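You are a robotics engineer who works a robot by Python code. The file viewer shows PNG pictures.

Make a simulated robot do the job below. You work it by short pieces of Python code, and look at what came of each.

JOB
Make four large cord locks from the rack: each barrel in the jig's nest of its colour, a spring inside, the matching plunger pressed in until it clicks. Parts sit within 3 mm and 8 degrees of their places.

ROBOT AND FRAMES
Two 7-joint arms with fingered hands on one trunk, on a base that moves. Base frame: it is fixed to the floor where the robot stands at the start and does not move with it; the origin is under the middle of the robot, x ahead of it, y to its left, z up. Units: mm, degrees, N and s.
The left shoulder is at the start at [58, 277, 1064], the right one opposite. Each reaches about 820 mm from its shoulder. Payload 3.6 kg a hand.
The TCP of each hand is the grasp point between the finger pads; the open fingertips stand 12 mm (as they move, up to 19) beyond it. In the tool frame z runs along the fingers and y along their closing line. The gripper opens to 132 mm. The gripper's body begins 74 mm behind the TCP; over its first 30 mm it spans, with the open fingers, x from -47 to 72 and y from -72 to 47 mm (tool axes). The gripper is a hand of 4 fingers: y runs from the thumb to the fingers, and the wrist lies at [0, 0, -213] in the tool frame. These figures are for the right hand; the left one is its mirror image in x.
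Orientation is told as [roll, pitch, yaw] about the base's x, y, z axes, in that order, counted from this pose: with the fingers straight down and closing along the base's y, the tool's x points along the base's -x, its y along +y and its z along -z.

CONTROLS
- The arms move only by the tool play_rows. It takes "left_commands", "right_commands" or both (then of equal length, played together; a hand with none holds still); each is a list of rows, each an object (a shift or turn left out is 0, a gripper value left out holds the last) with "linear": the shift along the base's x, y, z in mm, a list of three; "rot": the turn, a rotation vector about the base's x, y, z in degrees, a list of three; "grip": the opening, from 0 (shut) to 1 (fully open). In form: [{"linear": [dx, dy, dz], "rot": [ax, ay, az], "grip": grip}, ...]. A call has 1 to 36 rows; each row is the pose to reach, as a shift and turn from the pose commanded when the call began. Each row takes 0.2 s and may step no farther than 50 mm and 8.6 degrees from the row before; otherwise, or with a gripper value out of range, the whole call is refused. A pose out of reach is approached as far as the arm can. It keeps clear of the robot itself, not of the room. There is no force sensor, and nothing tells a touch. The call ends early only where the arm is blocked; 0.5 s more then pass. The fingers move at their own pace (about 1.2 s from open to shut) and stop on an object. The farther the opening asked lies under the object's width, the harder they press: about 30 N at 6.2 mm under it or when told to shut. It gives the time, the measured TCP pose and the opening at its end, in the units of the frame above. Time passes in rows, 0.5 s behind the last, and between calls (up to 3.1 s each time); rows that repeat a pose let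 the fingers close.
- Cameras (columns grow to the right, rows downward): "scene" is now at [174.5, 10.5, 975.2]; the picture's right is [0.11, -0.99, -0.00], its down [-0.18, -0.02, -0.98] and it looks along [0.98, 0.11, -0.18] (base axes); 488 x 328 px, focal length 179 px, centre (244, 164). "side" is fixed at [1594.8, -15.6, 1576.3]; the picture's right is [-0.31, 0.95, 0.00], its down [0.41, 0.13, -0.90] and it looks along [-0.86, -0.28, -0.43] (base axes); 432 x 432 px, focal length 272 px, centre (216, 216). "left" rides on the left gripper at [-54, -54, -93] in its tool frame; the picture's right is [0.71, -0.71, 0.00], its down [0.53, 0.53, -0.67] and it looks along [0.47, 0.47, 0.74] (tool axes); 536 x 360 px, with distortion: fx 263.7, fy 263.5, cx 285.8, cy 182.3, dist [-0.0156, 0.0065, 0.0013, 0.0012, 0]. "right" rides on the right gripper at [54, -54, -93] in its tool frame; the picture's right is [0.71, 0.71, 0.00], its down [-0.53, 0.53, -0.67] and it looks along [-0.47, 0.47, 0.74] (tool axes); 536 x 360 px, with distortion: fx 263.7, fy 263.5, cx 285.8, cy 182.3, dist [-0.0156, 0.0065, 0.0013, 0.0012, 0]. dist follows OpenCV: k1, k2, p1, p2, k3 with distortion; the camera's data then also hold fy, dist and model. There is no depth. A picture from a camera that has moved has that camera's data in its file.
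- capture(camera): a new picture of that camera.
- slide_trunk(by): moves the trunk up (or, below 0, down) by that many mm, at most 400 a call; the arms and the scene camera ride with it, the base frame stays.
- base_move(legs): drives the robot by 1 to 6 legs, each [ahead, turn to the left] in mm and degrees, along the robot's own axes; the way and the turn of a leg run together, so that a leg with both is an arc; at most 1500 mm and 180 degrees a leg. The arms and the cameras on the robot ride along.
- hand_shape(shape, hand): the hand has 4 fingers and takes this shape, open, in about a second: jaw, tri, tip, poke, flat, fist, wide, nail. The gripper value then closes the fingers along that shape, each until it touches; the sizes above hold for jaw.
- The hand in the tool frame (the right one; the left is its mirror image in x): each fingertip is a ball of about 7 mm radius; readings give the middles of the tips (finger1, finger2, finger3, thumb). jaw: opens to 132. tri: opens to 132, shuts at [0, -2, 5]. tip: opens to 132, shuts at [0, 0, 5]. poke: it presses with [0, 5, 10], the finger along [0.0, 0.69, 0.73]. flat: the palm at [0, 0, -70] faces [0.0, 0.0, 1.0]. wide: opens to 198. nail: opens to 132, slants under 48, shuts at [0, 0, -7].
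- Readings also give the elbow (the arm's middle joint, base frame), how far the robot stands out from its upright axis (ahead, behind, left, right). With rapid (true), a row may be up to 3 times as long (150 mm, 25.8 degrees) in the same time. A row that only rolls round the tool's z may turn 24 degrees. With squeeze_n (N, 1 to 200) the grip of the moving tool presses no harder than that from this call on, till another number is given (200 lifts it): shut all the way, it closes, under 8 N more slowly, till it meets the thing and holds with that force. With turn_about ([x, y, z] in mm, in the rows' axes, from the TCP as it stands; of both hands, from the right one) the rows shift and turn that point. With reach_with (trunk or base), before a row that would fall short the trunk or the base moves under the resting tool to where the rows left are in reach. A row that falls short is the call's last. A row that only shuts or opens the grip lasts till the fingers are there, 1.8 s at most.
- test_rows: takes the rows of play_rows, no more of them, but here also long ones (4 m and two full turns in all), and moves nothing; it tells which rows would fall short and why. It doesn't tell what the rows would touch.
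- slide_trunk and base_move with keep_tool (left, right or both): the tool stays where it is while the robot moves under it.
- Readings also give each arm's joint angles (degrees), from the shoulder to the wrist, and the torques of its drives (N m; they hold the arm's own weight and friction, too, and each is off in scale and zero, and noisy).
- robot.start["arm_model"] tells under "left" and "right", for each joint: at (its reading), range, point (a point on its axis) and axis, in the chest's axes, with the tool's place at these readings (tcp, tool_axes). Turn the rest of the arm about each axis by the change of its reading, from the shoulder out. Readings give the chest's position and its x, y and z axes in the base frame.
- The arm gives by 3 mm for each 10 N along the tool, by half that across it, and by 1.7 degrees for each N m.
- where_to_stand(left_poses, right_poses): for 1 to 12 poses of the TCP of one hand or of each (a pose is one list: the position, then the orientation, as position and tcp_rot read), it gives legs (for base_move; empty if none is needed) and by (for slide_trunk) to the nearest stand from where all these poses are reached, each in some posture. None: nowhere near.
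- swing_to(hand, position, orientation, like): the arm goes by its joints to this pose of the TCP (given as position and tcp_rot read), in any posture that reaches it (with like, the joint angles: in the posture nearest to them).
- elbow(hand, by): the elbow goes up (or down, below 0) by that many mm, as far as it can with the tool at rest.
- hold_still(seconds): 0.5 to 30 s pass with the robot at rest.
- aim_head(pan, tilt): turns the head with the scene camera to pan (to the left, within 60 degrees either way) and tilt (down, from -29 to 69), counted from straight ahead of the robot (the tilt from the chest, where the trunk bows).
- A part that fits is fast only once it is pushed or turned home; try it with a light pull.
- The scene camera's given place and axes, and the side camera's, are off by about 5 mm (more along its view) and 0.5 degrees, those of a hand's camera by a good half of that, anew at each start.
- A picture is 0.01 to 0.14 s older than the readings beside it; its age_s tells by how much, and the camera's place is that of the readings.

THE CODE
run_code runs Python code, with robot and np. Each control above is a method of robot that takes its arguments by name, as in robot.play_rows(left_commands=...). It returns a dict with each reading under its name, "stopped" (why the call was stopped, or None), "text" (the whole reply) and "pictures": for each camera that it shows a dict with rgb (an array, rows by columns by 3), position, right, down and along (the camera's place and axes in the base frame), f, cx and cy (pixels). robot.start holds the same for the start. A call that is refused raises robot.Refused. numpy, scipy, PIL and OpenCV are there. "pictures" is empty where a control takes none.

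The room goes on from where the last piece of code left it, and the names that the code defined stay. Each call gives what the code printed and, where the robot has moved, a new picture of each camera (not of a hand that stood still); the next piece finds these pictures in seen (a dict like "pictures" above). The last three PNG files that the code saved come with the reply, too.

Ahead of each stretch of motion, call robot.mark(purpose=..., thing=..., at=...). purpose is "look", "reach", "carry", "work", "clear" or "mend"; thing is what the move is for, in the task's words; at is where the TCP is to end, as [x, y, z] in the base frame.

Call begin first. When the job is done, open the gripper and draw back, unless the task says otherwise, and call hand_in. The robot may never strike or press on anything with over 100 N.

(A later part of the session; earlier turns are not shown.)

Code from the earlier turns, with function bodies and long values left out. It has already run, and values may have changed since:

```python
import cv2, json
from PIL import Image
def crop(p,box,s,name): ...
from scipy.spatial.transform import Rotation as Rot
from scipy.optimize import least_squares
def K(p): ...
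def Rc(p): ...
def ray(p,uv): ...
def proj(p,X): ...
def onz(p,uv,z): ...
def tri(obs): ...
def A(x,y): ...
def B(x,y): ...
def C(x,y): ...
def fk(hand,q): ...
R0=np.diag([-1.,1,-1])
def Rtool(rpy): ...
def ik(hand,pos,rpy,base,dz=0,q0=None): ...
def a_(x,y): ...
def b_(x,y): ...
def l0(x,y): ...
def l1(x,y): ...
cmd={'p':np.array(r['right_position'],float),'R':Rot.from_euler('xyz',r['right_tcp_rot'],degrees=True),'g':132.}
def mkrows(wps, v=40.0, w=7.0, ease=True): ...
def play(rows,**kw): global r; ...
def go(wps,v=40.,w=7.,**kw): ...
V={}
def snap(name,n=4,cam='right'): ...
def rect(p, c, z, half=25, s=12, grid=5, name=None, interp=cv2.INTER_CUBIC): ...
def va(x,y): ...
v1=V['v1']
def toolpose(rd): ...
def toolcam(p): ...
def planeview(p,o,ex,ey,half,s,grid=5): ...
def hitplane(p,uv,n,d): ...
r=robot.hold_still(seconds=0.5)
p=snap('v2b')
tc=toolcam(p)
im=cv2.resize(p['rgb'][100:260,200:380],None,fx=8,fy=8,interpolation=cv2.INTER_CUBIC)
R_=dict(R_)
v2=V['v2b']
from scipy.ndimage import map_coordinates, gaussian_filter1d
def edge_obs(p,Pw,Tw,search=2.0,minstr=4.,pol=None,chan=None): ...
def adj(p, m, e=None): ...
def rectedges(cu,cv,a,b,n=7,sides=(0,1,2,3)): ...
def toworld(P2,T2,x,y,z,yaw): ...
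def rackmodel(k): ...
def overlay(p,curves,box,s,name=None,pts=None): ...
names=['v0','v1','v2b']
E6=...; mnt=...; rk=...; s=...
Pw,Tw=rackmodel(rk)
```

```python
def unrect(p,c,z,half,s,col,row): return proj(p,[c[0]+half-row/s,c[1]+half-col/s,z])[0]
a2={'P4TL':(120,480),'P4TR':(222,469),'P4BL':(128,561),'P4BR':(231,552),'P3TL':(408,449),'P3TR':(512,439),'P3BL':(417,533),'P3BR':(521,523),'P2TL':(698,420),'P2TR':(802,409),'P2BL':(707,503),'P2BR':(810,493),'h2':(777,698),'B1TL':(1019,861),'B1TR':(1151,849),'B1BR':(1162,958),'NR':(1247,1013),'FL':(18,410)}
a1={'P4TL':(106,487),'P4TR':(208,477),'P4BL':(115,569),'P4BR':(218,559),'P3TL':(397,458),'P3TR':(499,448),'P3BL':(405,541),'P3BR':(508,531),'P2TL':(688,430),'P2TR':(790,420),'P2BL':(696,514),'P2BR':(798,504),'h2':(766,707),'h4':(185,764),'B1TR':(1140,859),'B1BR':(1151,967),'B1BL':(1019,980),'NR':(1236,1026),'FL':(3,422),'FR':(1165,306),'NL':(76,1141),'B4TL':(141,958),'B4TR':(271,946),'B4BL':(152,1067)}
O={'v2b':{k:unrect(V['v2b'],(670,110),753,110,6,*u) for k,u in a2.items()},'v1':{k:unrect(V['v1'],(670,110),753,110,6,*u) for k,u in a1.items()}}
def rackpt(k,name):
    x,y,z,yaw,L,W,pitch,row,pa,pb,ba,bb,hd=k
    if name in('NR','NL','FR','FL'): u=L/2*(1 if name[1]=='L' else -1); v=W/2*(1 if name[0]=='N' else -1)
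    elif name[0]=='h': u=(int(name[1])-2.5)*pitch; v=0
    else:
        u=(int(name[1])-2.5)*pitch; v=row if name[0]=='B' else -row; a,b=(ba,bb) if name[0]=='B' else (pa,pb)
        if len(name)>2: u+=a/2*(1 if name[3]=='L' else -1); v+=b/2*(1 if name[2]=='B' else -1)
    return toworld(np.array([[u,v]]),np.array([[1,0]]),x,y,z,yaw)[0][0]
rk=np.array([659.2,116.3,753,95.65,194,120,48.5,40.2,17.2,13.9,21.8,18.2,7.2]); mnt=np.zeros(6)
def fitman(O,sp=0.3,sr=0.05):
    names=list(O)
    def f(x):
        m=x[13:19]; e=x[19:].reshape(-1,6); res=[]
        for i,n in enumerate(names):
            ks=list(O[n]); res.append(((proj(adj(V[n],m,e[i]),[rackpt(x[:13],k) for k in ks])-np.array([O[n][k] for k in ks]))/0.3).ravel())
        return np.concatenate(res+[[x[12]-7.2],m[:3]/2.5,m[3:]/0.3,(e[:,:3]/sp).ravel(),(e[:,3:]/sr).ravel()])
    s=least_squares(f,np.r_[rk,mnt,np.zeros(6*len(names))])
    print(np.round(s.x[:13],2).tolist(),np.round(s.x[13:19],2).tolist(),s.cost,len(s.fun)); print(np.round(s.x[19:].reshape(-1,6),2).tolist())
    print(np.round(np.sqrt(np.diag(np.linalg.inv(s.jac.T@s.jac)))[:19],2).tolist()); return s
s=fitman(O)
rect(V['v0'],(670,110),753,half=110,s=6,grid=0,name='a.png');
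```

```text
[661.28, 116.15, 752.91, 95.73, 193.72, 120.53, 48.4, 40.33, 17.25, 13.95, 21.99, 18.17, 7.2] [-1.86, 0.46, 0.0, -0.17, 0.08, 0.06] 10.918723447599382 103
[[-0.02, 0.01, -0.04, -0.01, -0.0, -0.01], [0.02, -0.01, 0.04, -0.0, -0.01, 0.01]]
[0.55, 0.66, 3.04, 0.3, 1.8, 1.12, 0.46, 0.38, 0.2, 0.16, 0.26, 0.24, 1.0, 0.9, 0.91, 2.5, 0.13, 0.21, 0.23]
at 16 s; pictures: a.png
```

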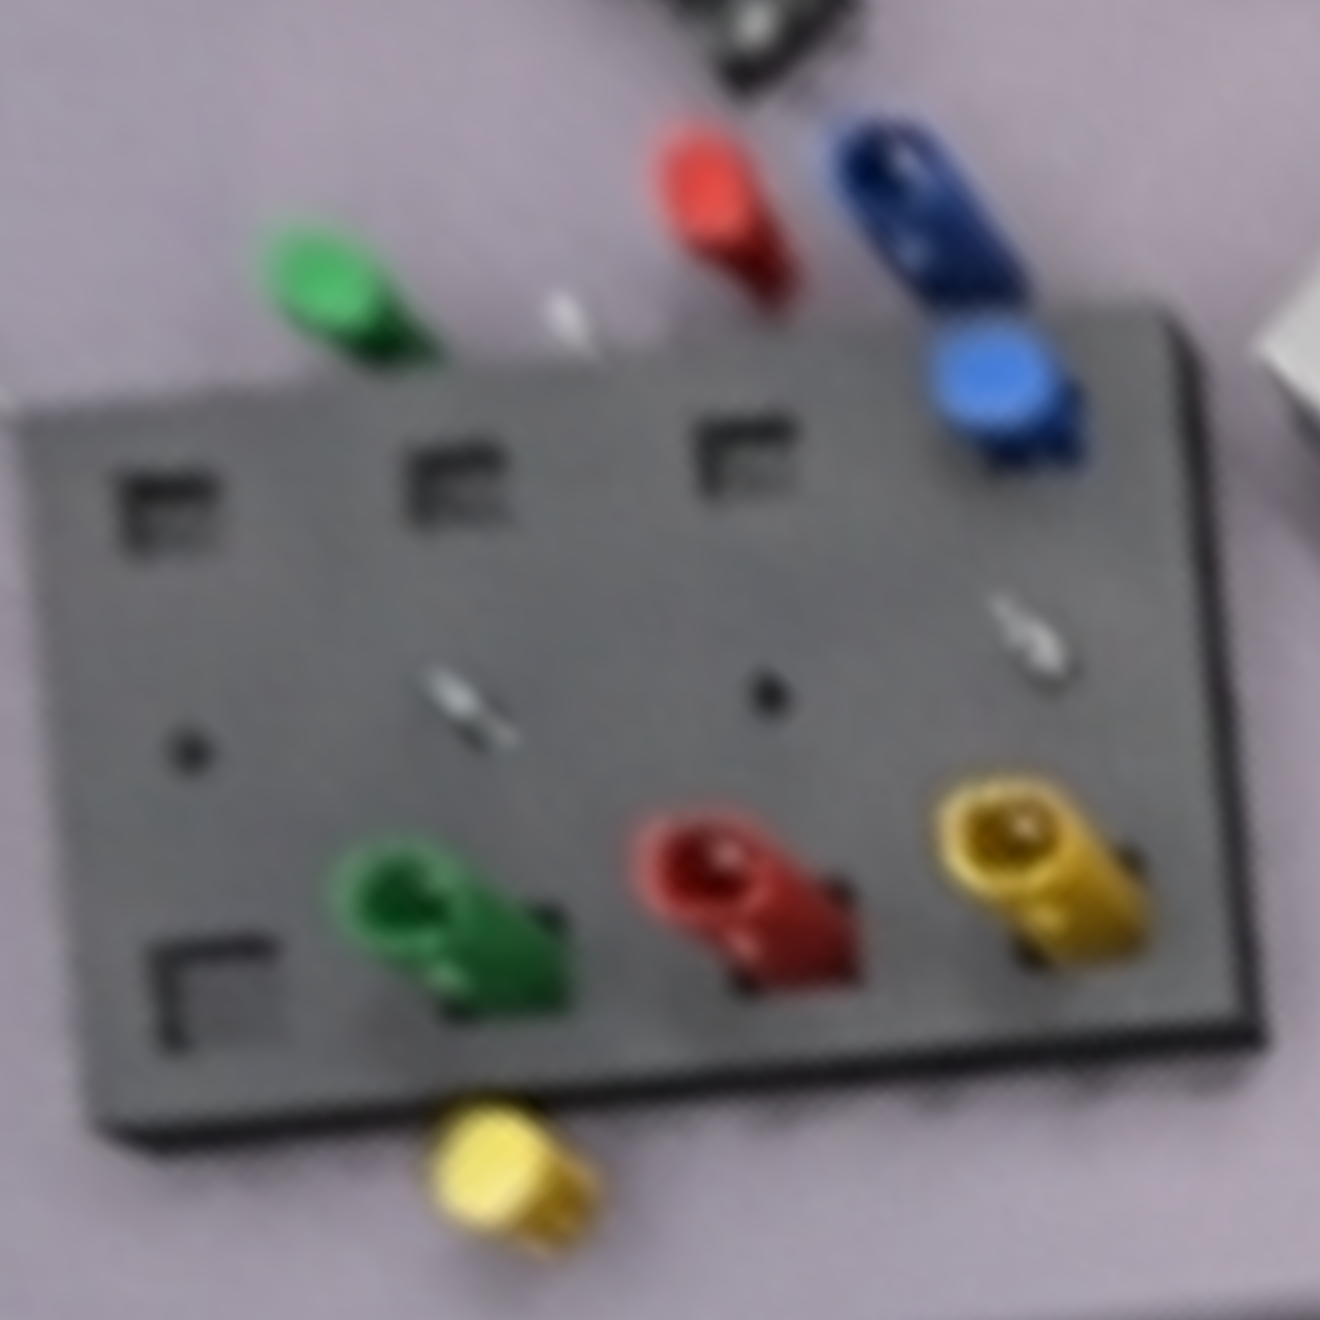

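```python
O['v0']={k:unrect(V['v0'],(670,110),753,110,6,*u) for k,u in {'h2':(769,695),'h4':(190,751),'FL':(18,413),'NL':(90,1123),'NR':(1243,1016),'FR':(1170,303)}.items()}
s=fitman(O); rk=s.x[:13]; mnt=s.x[13:19]; EV={n:e for n,e in zip(O,s.x[19:].reshape(-1,6))}
def cam(n): return adj(V[n],mnt,EV.get(n))
def sup(a,b,e,n=48):
    th=np.linspace(0,2*np.pi,n,endpoint=False)+1e-3
    f=lambda t:(lambda rr:np.c_[a/2*rr*np.cos(t),b/2*rr*np.sin(t)])((np.abs(np.cos(t))**e+np.abs(np.sin(t))**e)**(-1/e))
    P_=f(th); T_=f(th+1e-3)-P_; return P_,T_/np.linalg.norm(T_,axis=1)[:,None]
def ridge_obs(p,Pw,Tw,search=2.0):
    uv=proj(p,Pw); t=proj(p,Pw+0.2*Tw)-uv; t/=np.linalg.norm(t,axis=1)[:,None]; n=np.c_[t[:,1],-t[:,0]]
    s=np.arange(-search-2,search+2.01,0.2); im=p['rgb'].astype(float).sum(2)
    Q=uv[:,None,:]+s[None,:,None]*n[:,None,:]-0.5
    prof=map_coordinates(im,[Q[...,1],Q[...,0]],order=3,mode='nearest')
    G=-gaussian_filter1d(prof,4.0,axis=1,order=2)/0.04
    G2=G.copy(); G2[:,np.abs(s)>search]=-1e9; i=G2.argmax(1); a=np.arange(len(i))
    y0,y1,y2=G[a,i-1],G[a,i],G[a,i+1]; ok=(y1>=y0)&(y1>=y2)&(y1>8)
    d=s[i]+0.2*np.clip(0.5*(y0-y2)/(y0-2*y1+y2-1e-9),-1,1)
    return uv+d[:,None]*n,n,ok,y1
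def fitcurve(cams,x0,free,obsf=ridge_obs,searches=(3,2,1.2,1),mask=None,verbose=True):
    # x = x,y,z,yaw,a,b,e
    x=np.array(x0,float); free=list(free)
    for se in searches:
        Pw,Tw=toworld(*sup(*x[4:7]),*x[:4]); obs=[list(obsf(p,Pw,Tw,search=se)) for p in cams]
        if mask is not None:
            for ob,mk in zip(obs,mask):
                if mk is not None: ob[2]=ob[2]&mk(Pw,ob[0])
        def f(y):
            z=x.copy(); z[free]=y; Pw,_=toworld(*sup(*z[4:7]),*z[:4])
            return np.concatenate([((proj(p,Pw)-q)*nn).sum(1)[ok] for p,(q,nn,ok,st) in zip(cams,obs)])
        s=least_squares(f,x[free],loss='cauchy',f_scale=0.3); x[free]=s.x
    if verbose: print(np.round(x,2).tolist(),'n',len(s.fun),'med',round(float(np.median(np.abs(s.fun))),2))
    return x
yb=fitcurve([cam('v1'),cam('v2b')],[628,39.5,776,95.7,17.8,14.3,2.6],range(7))
ims=[]
for n in ('v1','v2b'):
    u=proj(cam(n),yb[:3])[0].astype(int); ims.append(overlay(cam(n),[(toworld(*sup(*yb[4:7]),*yb[:4])[0],(255,0,0))],(u[0]-30,u[1]-40,u[0]+30,u[1]+25),12))
Image.fromarray(np.hstack(ims)).save('b.png')
print('pocket',rackpt(rk,'B1'))
def tipview(n,box=(200,90,380,250),s=8,name='a.png'):
    tc=toolcam(adj(V[n],mnt)); im=cv2.resize(V[n]['rgb'][box[1]:box[3],box[0]:box[2]],None,fx=s,fy=s,interpolation=cv2.INTER_CUBIC)
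    for t in (V[n]['read']['right_fingertips'][1],V[n]['read']['right_fingertips'][3]):
        u=proj(tc,t)[0]; d=np.linalg.norm(np.array(t)-tc['position'])
        cv2.circle(im,(int((u[0]-box[0])*s),int((u[1]-box[1])*s)),int(7*263.7/d*s),(255,0,0),2)
    Image.fromarray(im).save(name)
tipview('v2b')
```

```text
[660.71, 116.04, 753.99, 96.11, 192.74, 119.8, 48.17, 40.11, 17.17, 13.88, 21.87, 18.08, 7.2] [-2.4, -0.04, -0.01, -0.08, -0.22, 0.34] 17.490721814808204 121
[[-0.03, 0.02, 0.07, 0.0, -0.0, -0.02], [0.08, -0.13, -0.19, -0.04, 0.0, 0.0], [-0.05, 0.12, 0.12, 0.04, -0.01, 0.03]]
[0.45, 0.48, 2.67, 0.18, 0.89, 0.58, 0.23, 0.2, 0.15, 0.11, 0.2, 0.19, 1.0, 0.58, 0.58, 2.5, 0.09, 0.11, 0.15]
[628.27, 39.68, 776.79, 95.96, 18.1, 14.57, 2.41] n 96 med 0.1
pocket [628.5  39.9 754. ]
at 16 s; pictures: b.png, a.png
```

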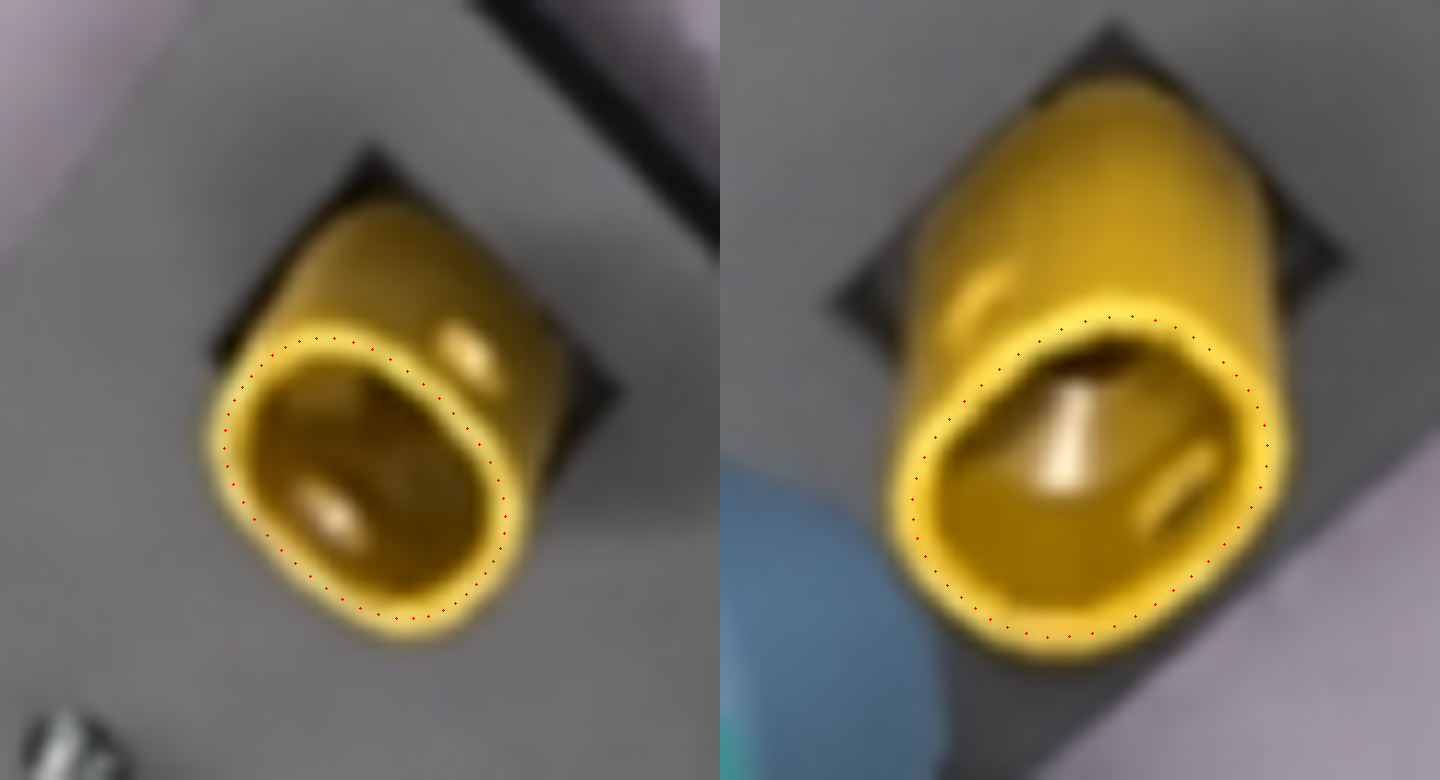

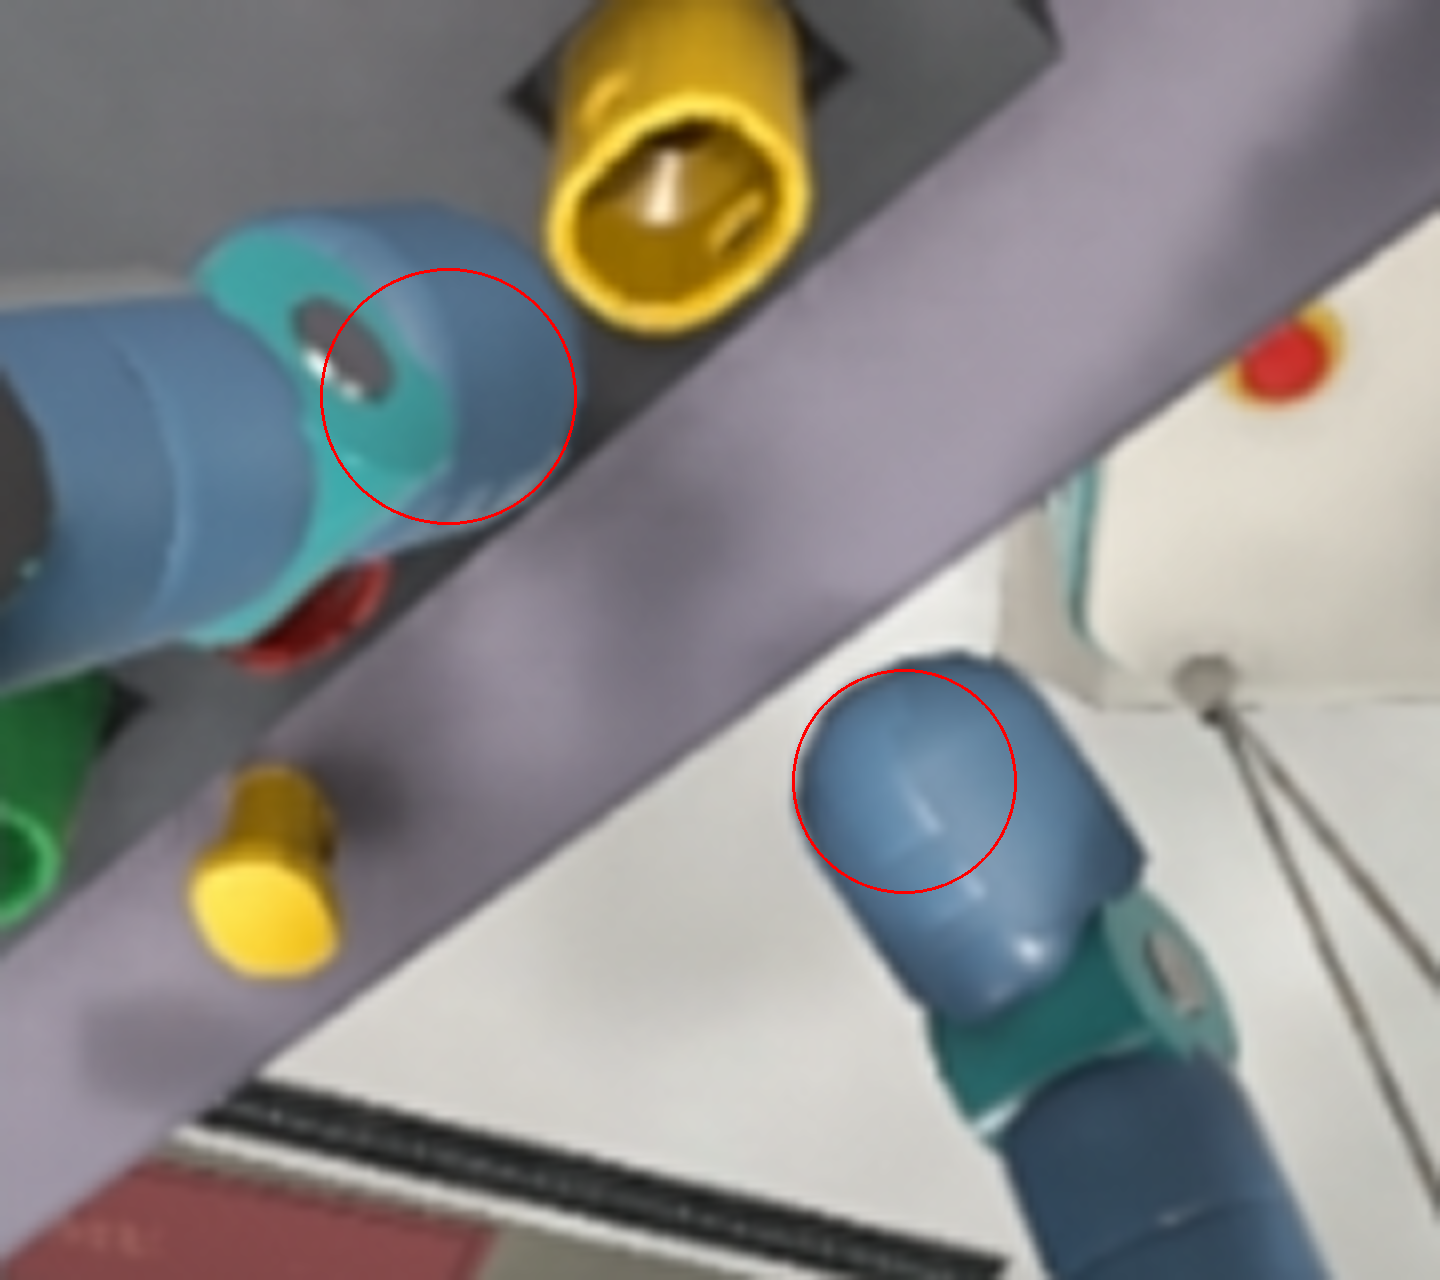

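```python
al=np.array([-0.4723,0.4723,0.7443]);al/=np.linalg.norm(al); rt=np.array([1,1,0])/np.sqrt(2); MN=np.array([rt,np.cross(al,rt),al]); CN=np.array([54,-54,-92.7])
def truetool(p):
    Rm=Rc(p).T@MN; return p['position']-Rm@CN,Rm
def rpy_of(Rm): return Rot.from_matrix(Rm@R0).as_euler('xyz',degrees=True)
def toolcam(p,m=None):
    m=mnt if m is None else m
    q=dict(p); q['position']=CN+m[:3]; q['right'],q['down'],q['along']=Rot.from_rotvec(np.radians(m[3:6])).as_matrix()@MN; return q
off={'p':np.zeros(3),'R':Rot.identity()}
def look(name,n=4):
    p=snap(name,n); t,Rm=truetool(p)
    off['p']=cmd['p']-t; off['R']=cmd['R']*Rot.from_matrix(Rm@R0).inv()
    print(name,'true tcp',np.round(t,2).tolist(),np.round(rpy_of(Rm),2).tolist(),'off',np.round(off['p'],2).tolist(),np.round(np.degrees(off['R'].as_rotvec()),2).tolist())
    return p
PZ=4.8
def W(pinch,rpy,g=None):
    # waypoint that puts the pinch point (0,0,PZ) at a place, with the last measured offset
    rpy=[0,0,rpy] if np.isscalar(rpy) else rpy
    t=np.array(pinch,float)-Rtool(rpy)@[0,0,PZ]
    return (t+off['p'],(off['R']*Rot.from_euler('xyz',rpy,degrees=True)).as_euler('xyz',degrees=True),g)
for k in V: t,Rm=truetool(V[k]); print(k,t,rpy_of(Rm))
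look('v2c')
robot.mark(purpose="reach",thing="yellow barrel",at=[628.3,39.7,775])
go([W((628.3,39.7,792),[0,-6,96]),W((628.3,39.7,770.3),[0,-6,96])],v=14,w=3)
p=look('y_pre')
def tipview(n,box=(200,90,380,250),s=8,name='a.png',curves=()):
    tc=toolcam(V[n]); im=overlay(cam(n),curves,box,s)
    for t in (V[n]['read']['right_fingertips'][1],V[n]['read']['right_fingertips'][3]):
        u=proj(tc,t)[0]; d=np.linalg.norm(np.array(t)-tc['position'])
        cv2.circle(im,(int((u[0]-box[0])*s),int((u[1]-box[1])*s)),int(7*263.7/d*s),(255,0,0),1)
    Image.fromarray(im).save(name)
tipview('y_pre',curves=[(toworld(*sup(*yb[4:7]),*yb[:4])[0],(255,0,0))])
```

```text
v1 [599.4  69.5 891. ] [0.2 0.  6.3]
v2 [627.4  37.9 825. ] [ 0.3 -0.1 96.1]
v2b [627.3  38.  825. ] [ 0.3 -0.1 96. ]
v0 [ 467.3 -124.9 1079.8] [ 0.  0. -0.]
v2c true tcp [627.31, 38.02, 825.02] [0.28, -0.05, 95.98] off [-0.81, 1.48, -0.02] [-0.02, -0.29, -0.28]
2 t 17.2 cmd [627.5  40.7 775.1] [-0.3 -5.9 95.8] got [626.9, 40.9, 777.3] [-0.4, -5.7, 95.9] w 26.5 tips [[91.0, 0.3, -4.8], [0.2, 20.0, 4.9], [-90.1, -0.3, -5.4], [-0.4, -19.8, 5.8]] q [61.3, 93.3, -74.1, 120.9, 87.4, -62.3, -89.7] tq [10.53, 7.34, 4.96, -0.48, -0.16, 0.04, 0.03]
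y_pre true tcp [627.53, 40.21, 776.47] [-0.31, -5.74, 95.99] off [0.02, 0.48, -1.42] [0.2, 0.05, -0.23]
at 17 s; pictures: scene, right, side, a.png
```

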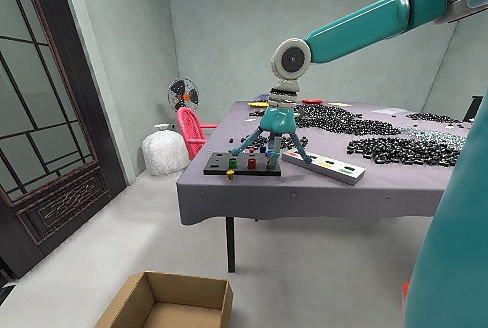

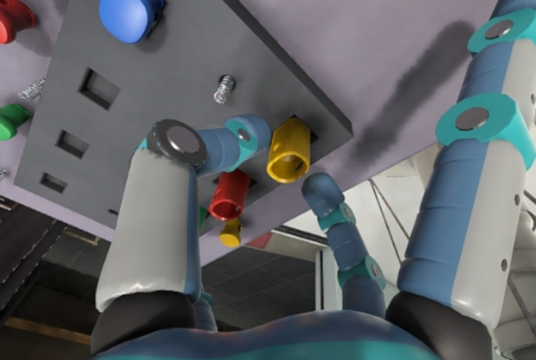

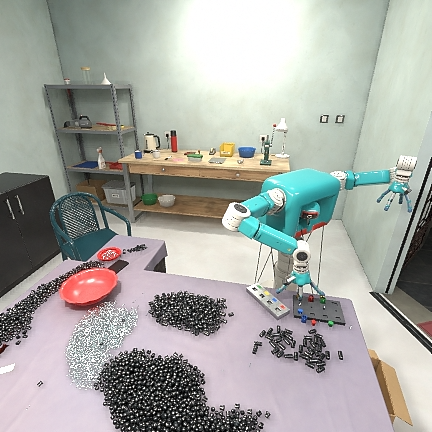

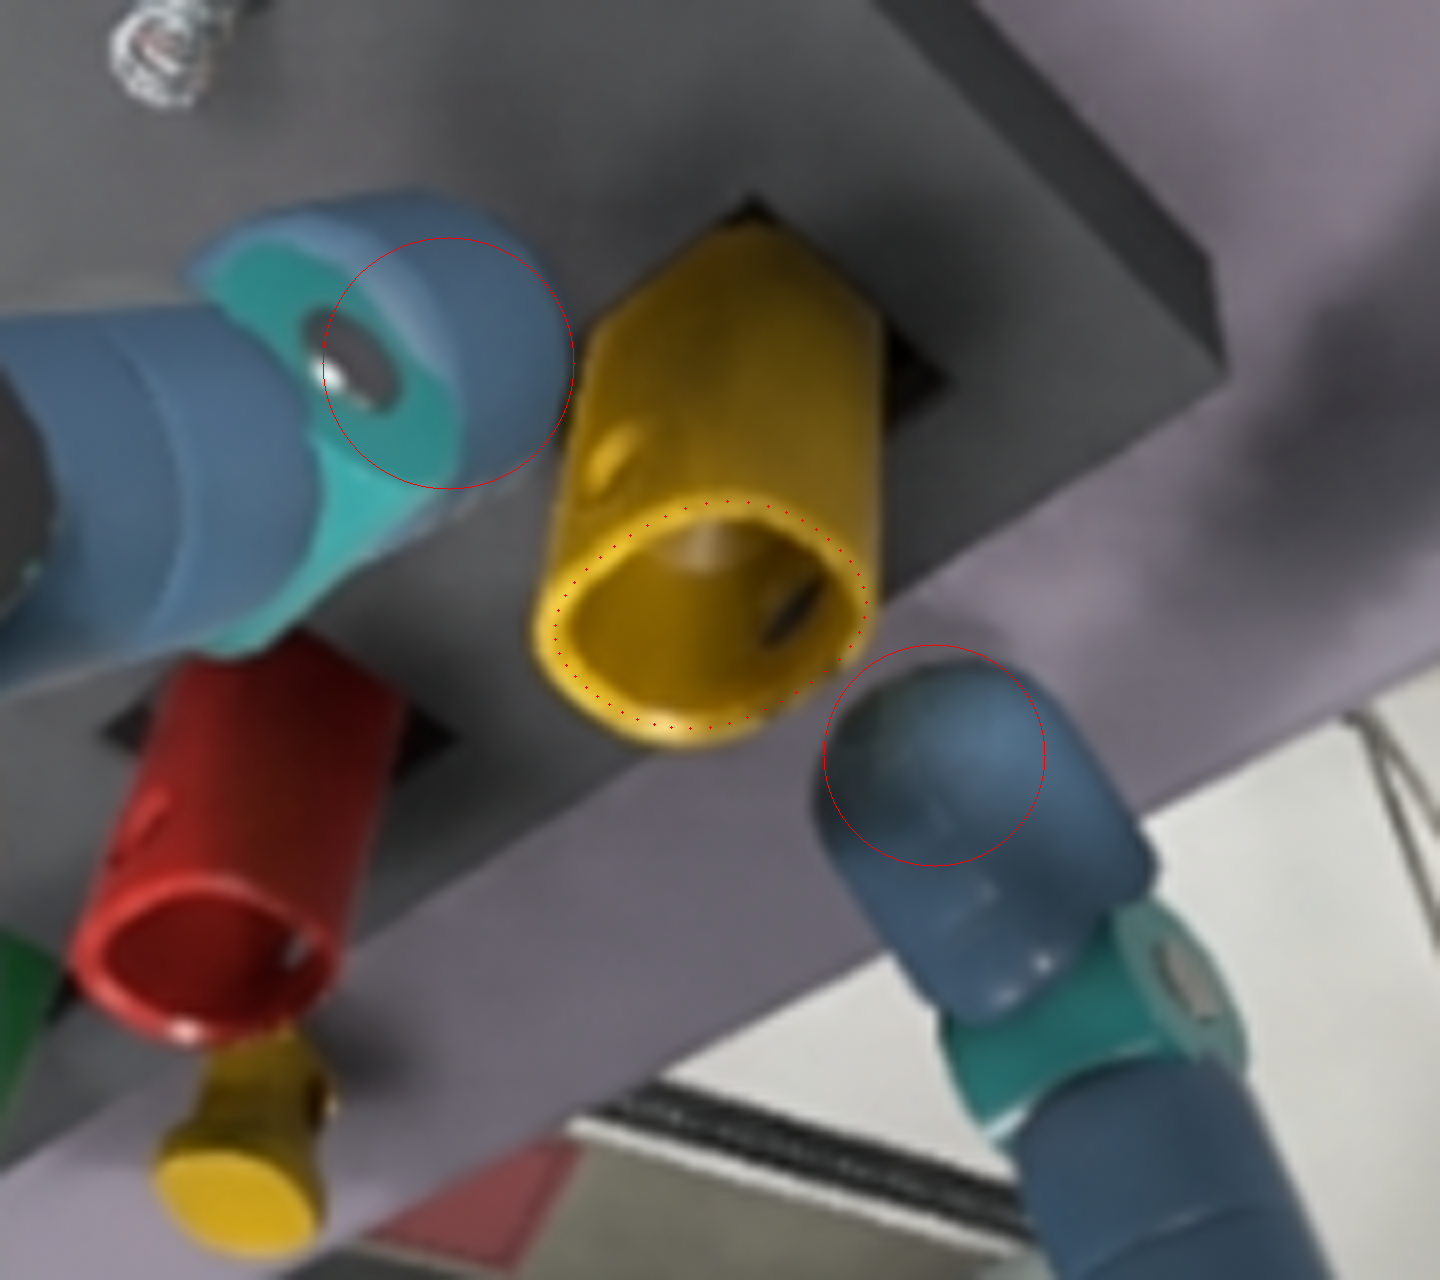

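```python
p=look('y_pre2')
def fitheld(n,x0,free=(0,1,2,3),**kw):
    x=fitcurve([cam(n)],x0,free,**kw); t,Rm=truetool(V[n]); print('  in tool',np.round(Rm.T@(x[:3]-t),2).tolist()); return x
x=fitheld('y_pre2',yb)
x=fitheld('y_pre2',yb,free=(0,1,3))
print(np.abs(V['y_pre2']['rgb'].astype(int)-V['y_pre']['rgb']).mean())
rect(cam('y_pre2'),(670,110),754,half=110,s=6,grid=0,name='a.png');
```

```text
y_pre2 true tcp [627.53, 40.21, 776.47] [-0.31, -5.74, 95.99] off [0.02, 0.48, -1.42] [0.2, 0.05, -0.23]
[628.81, 39.31, 778.2, 95.36, 18.1, 14.57, 2.41] n 43 med 0.2
  in tool [0.85, -1.19, -1.82]
[627.89, 40.12, 776.79, 93.33, 18.1, 14.57, 2.41] n 46 med 0.3
  in tool [0.09, -0.35, -0.32]
1.1418307766721947
at 17 s; pictures: a.png
```

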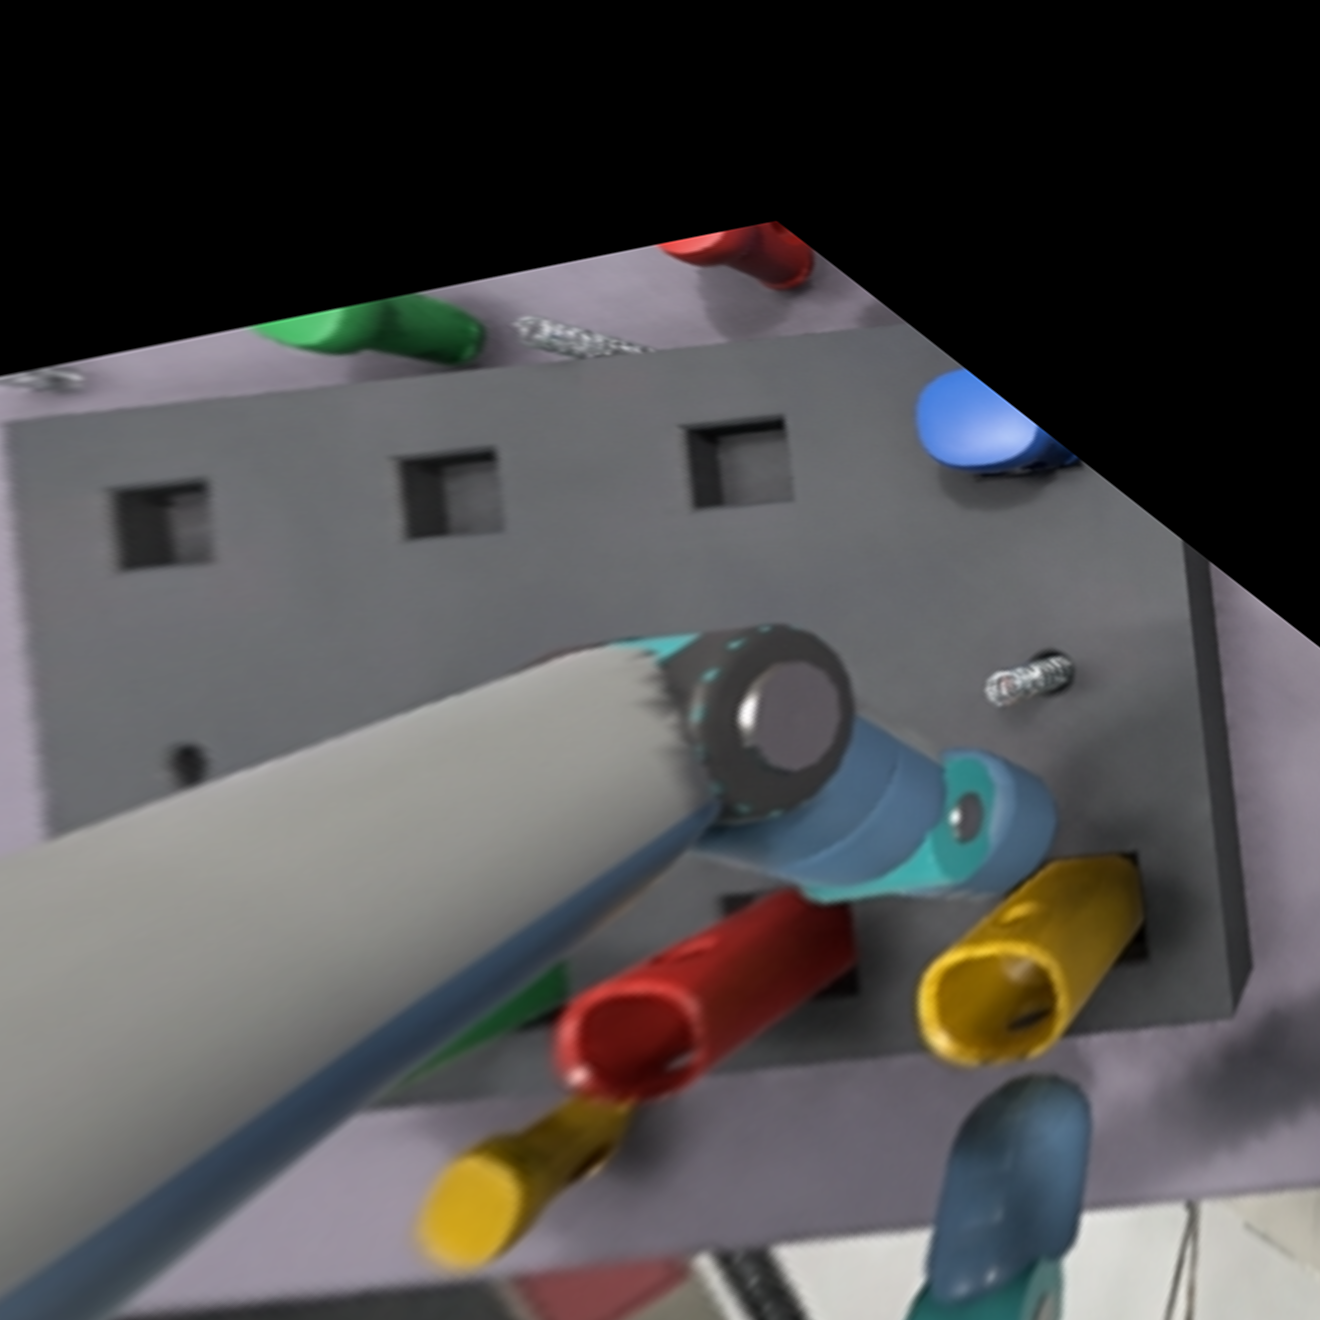

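```python
a3={'P4TL':(106,489),'P4TR':(208,478),'P4BL':(116,572),'P4BR':(218,561),'P3TL':(393,457),'P3TR':(496,446),'P3BL':(403,541),'P3BR':(506,530),'P2TL':(681,426),'P2TR':(785,415),'P2BL':(691,511),'P2BR':(795,499),'B1TR':(1137,852),'B1BR':(1149,959),'B2TL':(720,897),'B2BR':(860,993),'NR':(1232,1013),'FL':(3,422)}
O['y_pre2']={k:unrect(cam('y_pre2'),(670,110),754,110,6,*u) for k,u in a3.items()}
s=fitman(O); rk=s.x[:13]; mnt=s.x[13:19]; EV={n:e for n,e in zip(O,s.x[19:].reshape(-1,6))}
yb=fitcurve([cam('v1'),cam('v2b'),cam('y_pre2')],yb,range(7))
t,Rm=truetool(V['y_pre2']); print('rim in tool',Rm.T@(yb[:3]-t),'pinch pt',t+Rm@[0,0,PZ])
```

```text
[660.51, 115.98, 754.93, 96.11, 192.47, 119.73, 48.17, 40.19, 17.22, 13.98, 21.82, 18.09, 7.2] [-2.2, -0.08, -0.88, -0.07, -0.22, 0.31] 31.146081964193343 163
[[-0.17, 0.15, 0.2, 0.01, 0.01, -0.02], [0.08, -0.14, -0.2, -0.04, -0.01, 0.0], [-0.05, 0.12, 0.1, 0.03, -0.01, 0.03], [0.14, -0.13, -0.11, -0.01, -0.0, -0.0]]
[0.39, 0.42, 2.27, 0.16, 0.7, 0.46, 0.18, 0.16, 0.12, 0.08, 0.16, 0.14, 1.0, 0.51, 0.51, 2.21, 0.07, 0.11, 0.13]
[628.08, 39.67, 777.64, 95.56, 18.14, 14.64, 2.44] n 139 med 0.14
rim in tool [ 0.5 -0.5 -1.2] pinch pt [627.5  40.7 771.7]
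at 17 s; pictures: none, as the robot has not moved
```

```python
robot.mark(purpose="reach",thing="yellow barrel",at=[628.1,40.2,775.5])
d=[0.5,-0.8,-1.0]
play([{'linear':d},{'linear':d,'grip':0.1},{'linear':d,'grip':0.0},{'linear':d,'grip':0.0},{'linear':d,'grip':0.0}],squeeze_n=12)
p=look('y_grip')
x=fitheld('y_grip',yb,free=(0,1,3))
tipview('y_grip',curves=[(toworld(*sup(*x[4:7]),*x[:4])[0],(255,0,0))])
```

```text
3 t 18.9 cmd [628.   39.9 774.1] [-0.3 -5.9 95.8] got [627.7, 39.6, 776.2] [-0.4, -5.7, 96.0] w 15.7 tips [[85.5, 0.4, -1.0], [-0.2, 12.8, 4.3], [-85.9, 0.1, -0.7], [-0.5, -11.3, 4.2]] q [61.2, 93.3, -74.2, 120.7, 87.3, -62.2, -89.9] tq [10.95, 7.47, 4.9, -0.44, -0.09, -0.02, -0.01]
y_grip true tcp [628.56, 39.41, 774.52] [-0.32, -5.79, 95.96] off [-0.51, 0.47, -0.46] [0.16, 0.05, -0.21]
[627.47, 39.98, 777.64, 96.17, 18.14, 14.64, 2.44] n 39 med 0.18
  in tool [-0.99, 1.0, -3.05]
at 19 s; pictures: scene, right, side, a.png
```

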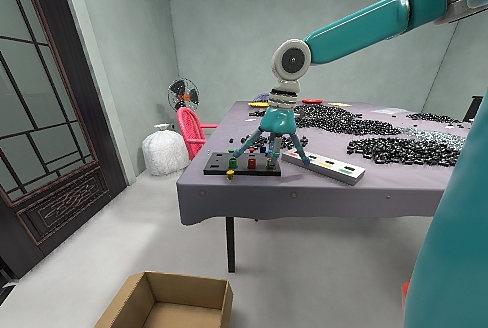

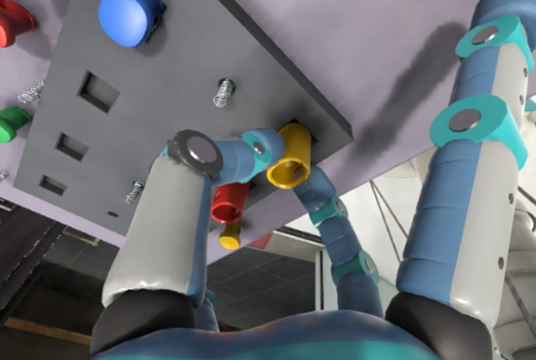

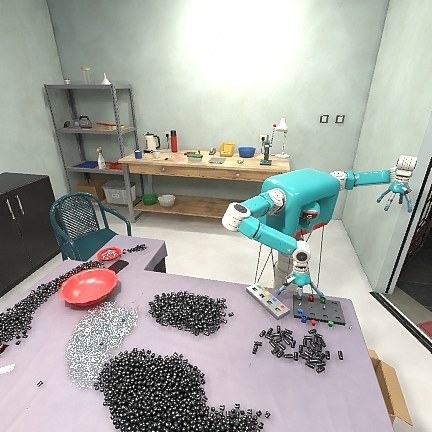

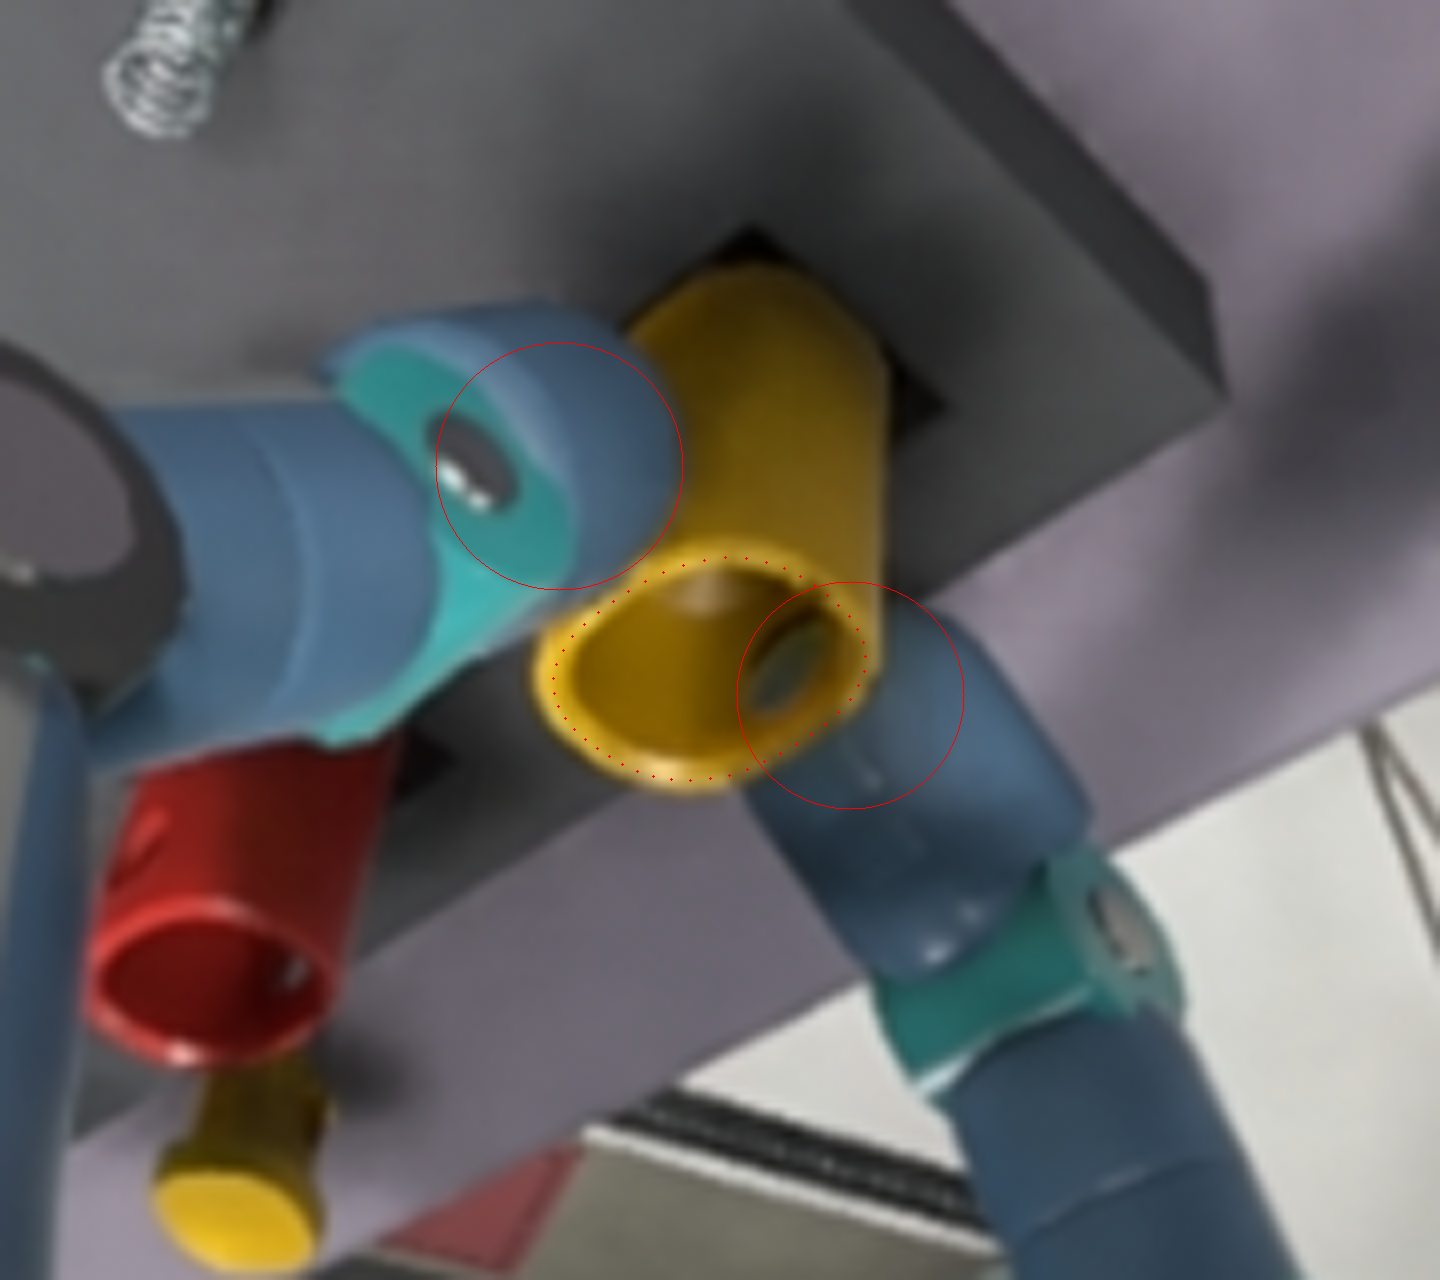

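```python
nests0={k:onz(cam('v0'),unrect(V['v0'],(680,-90),761,110,5,*u),762.5) for k,u in {'R':(302,312),'B':(485,467),'Y':(669,621),'G':(853,775)}.items()}
print(nests0, np.degrees(np.arctan2(*(nests0['R']-nests0['G'])[[1,0]])))
t,Rm=truetool(V['y_grip']); pin=t+Rm@[0,0,PZ]
robot.mark(purpose="carry",thing="yellow barrel",at=[667.5,-113.5,800])
n=nests0['Y']
go([W(pin+[0,0,12],[0,-6,96]),W(pin+[3,-14,36],[0,-6,92]),W((n[0]-4,n[1]+18,808),[0,-6,54]),W((n[0],n[1],796),[0,-6,50.4])],v=28,w=7)
p=look('y_hov')
crop(p,(100,0,420,260),5,'a.png')
```

```text
{'R': array([728.1, -38.7, 762.5]), 'B': array([697.5, -75.4, 762.5]), 'Y': array([ 667. , -112.4,  762.5]), 'G': array([ 636.5, -149.3,  762.5])} 50.38983414013349
4 t 21.4 cmd [ 666.2 -112.3  800.3] [ 0.1 -6.1 50.2] got [666.9, -114.2, 802.1] [0.1, -6.1, 50.1] w 0.0 tips [[85.1, 0.6, 0.5], [-0.4, 4.3, 5.0], [-83.2, 0.2, 0.3], [0.5, -3.1, 4.8]] q [54.3, 121.6, -80.5, 126.5, 95.6, -48.6, -68.4] tq [4.63, 7.81, 4.34, -1.58, -0.16, -0.13, -0.01]
y_hov true tcp [666.34, -114.01, 799.65] [0.18, -6.21, 50.08] off [-0.18, 1.72, 0.66] [-0.12, 0.05, 0.1]
at 21 s; pictures: scene, right, side, a.png
```

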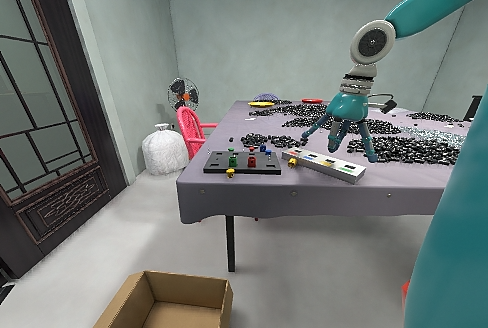

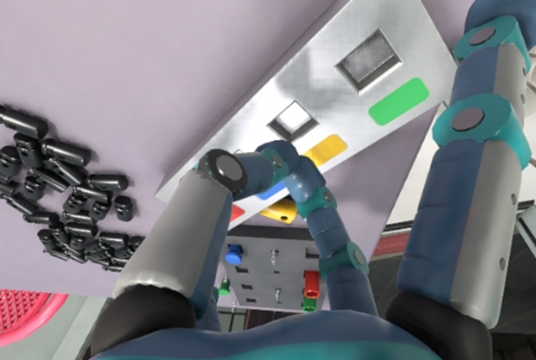

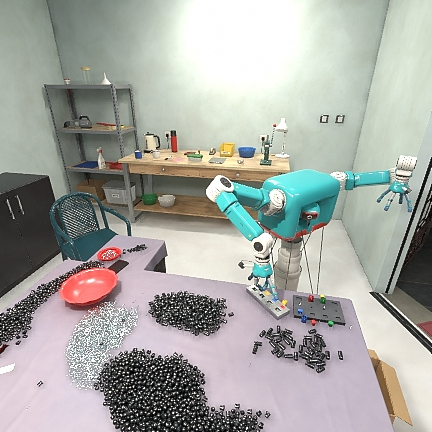

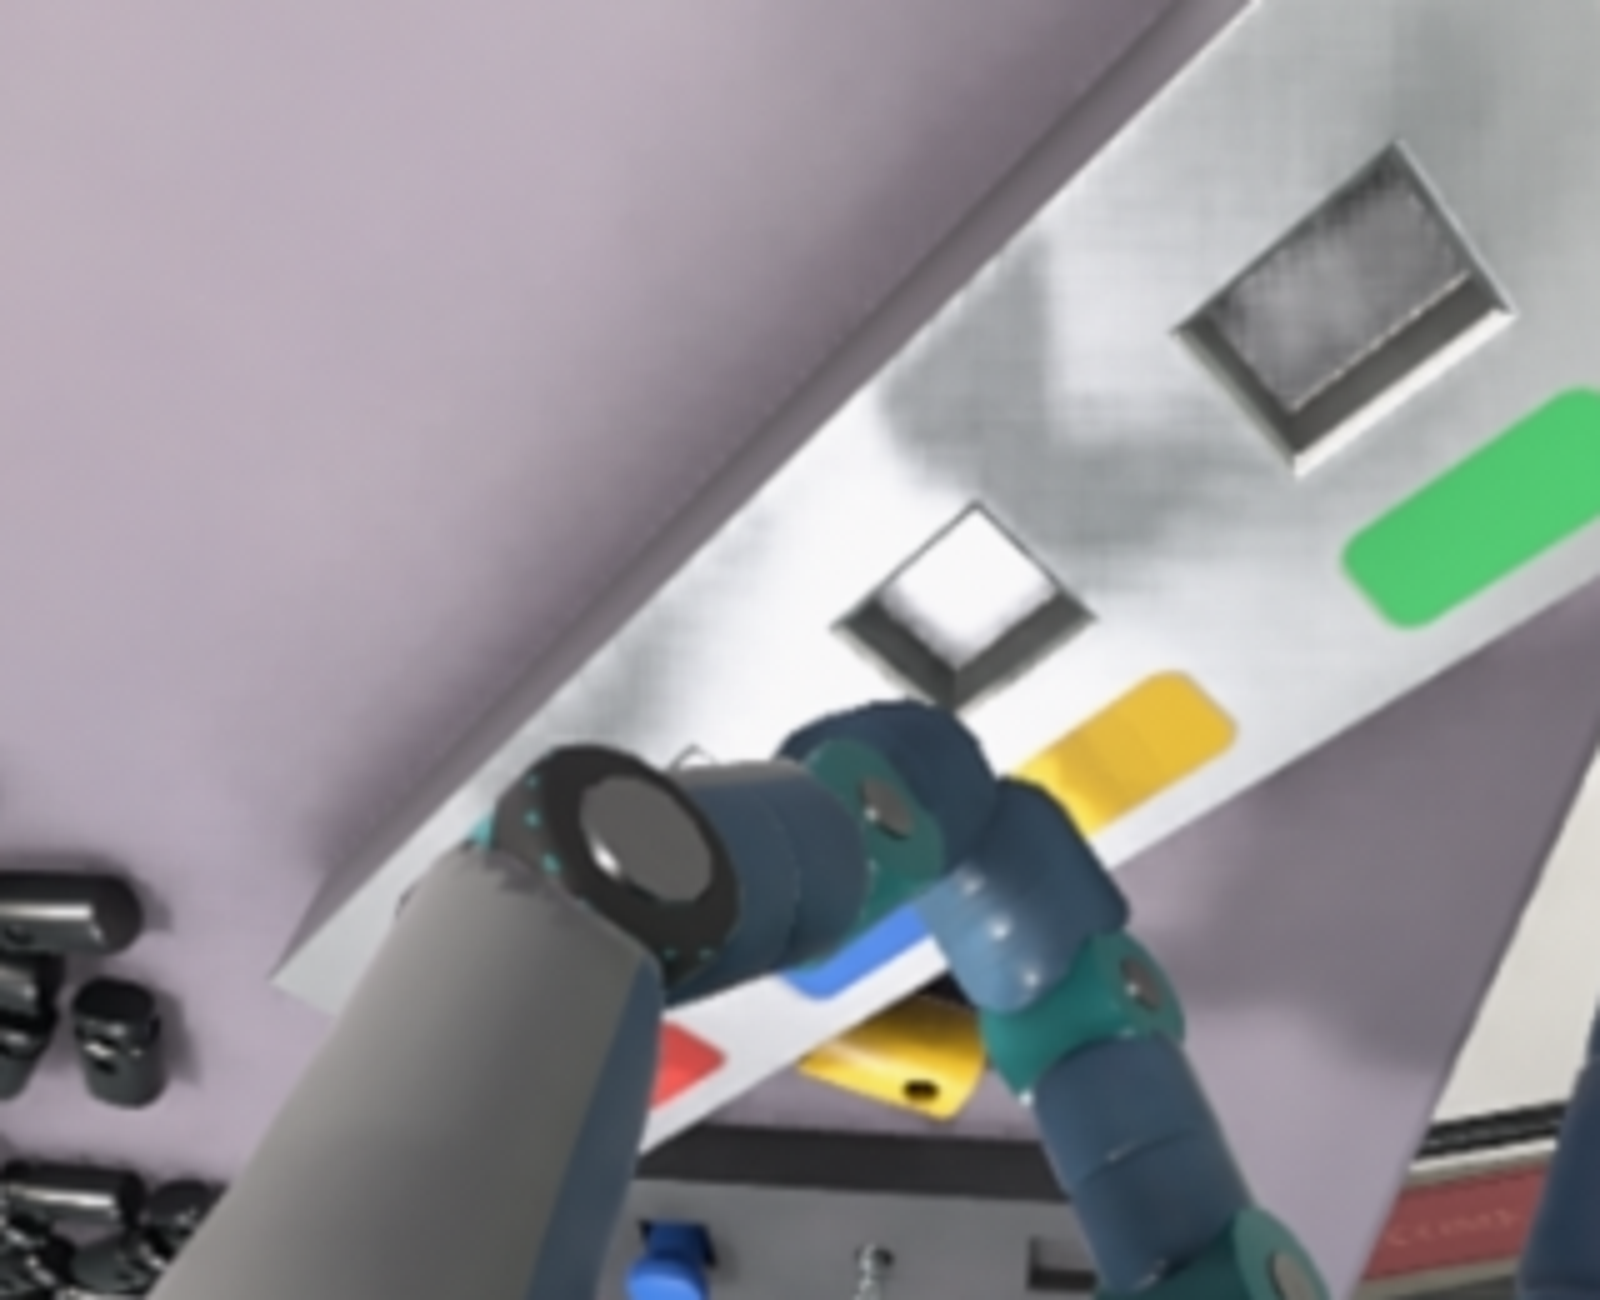

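```python
sc=snap('sc1',6,'scene'); sd=snap('sd1',6,'side')
crop(sc,(195,135,375,195),8,'a.png'); crop(sd,(240,275,360,335),12,'b.png')
crop(V['y_hov'],(200,180,360,320),9,'c.png')
```

```text
at 21 s; pictures: a.png, b.png, c.png
```

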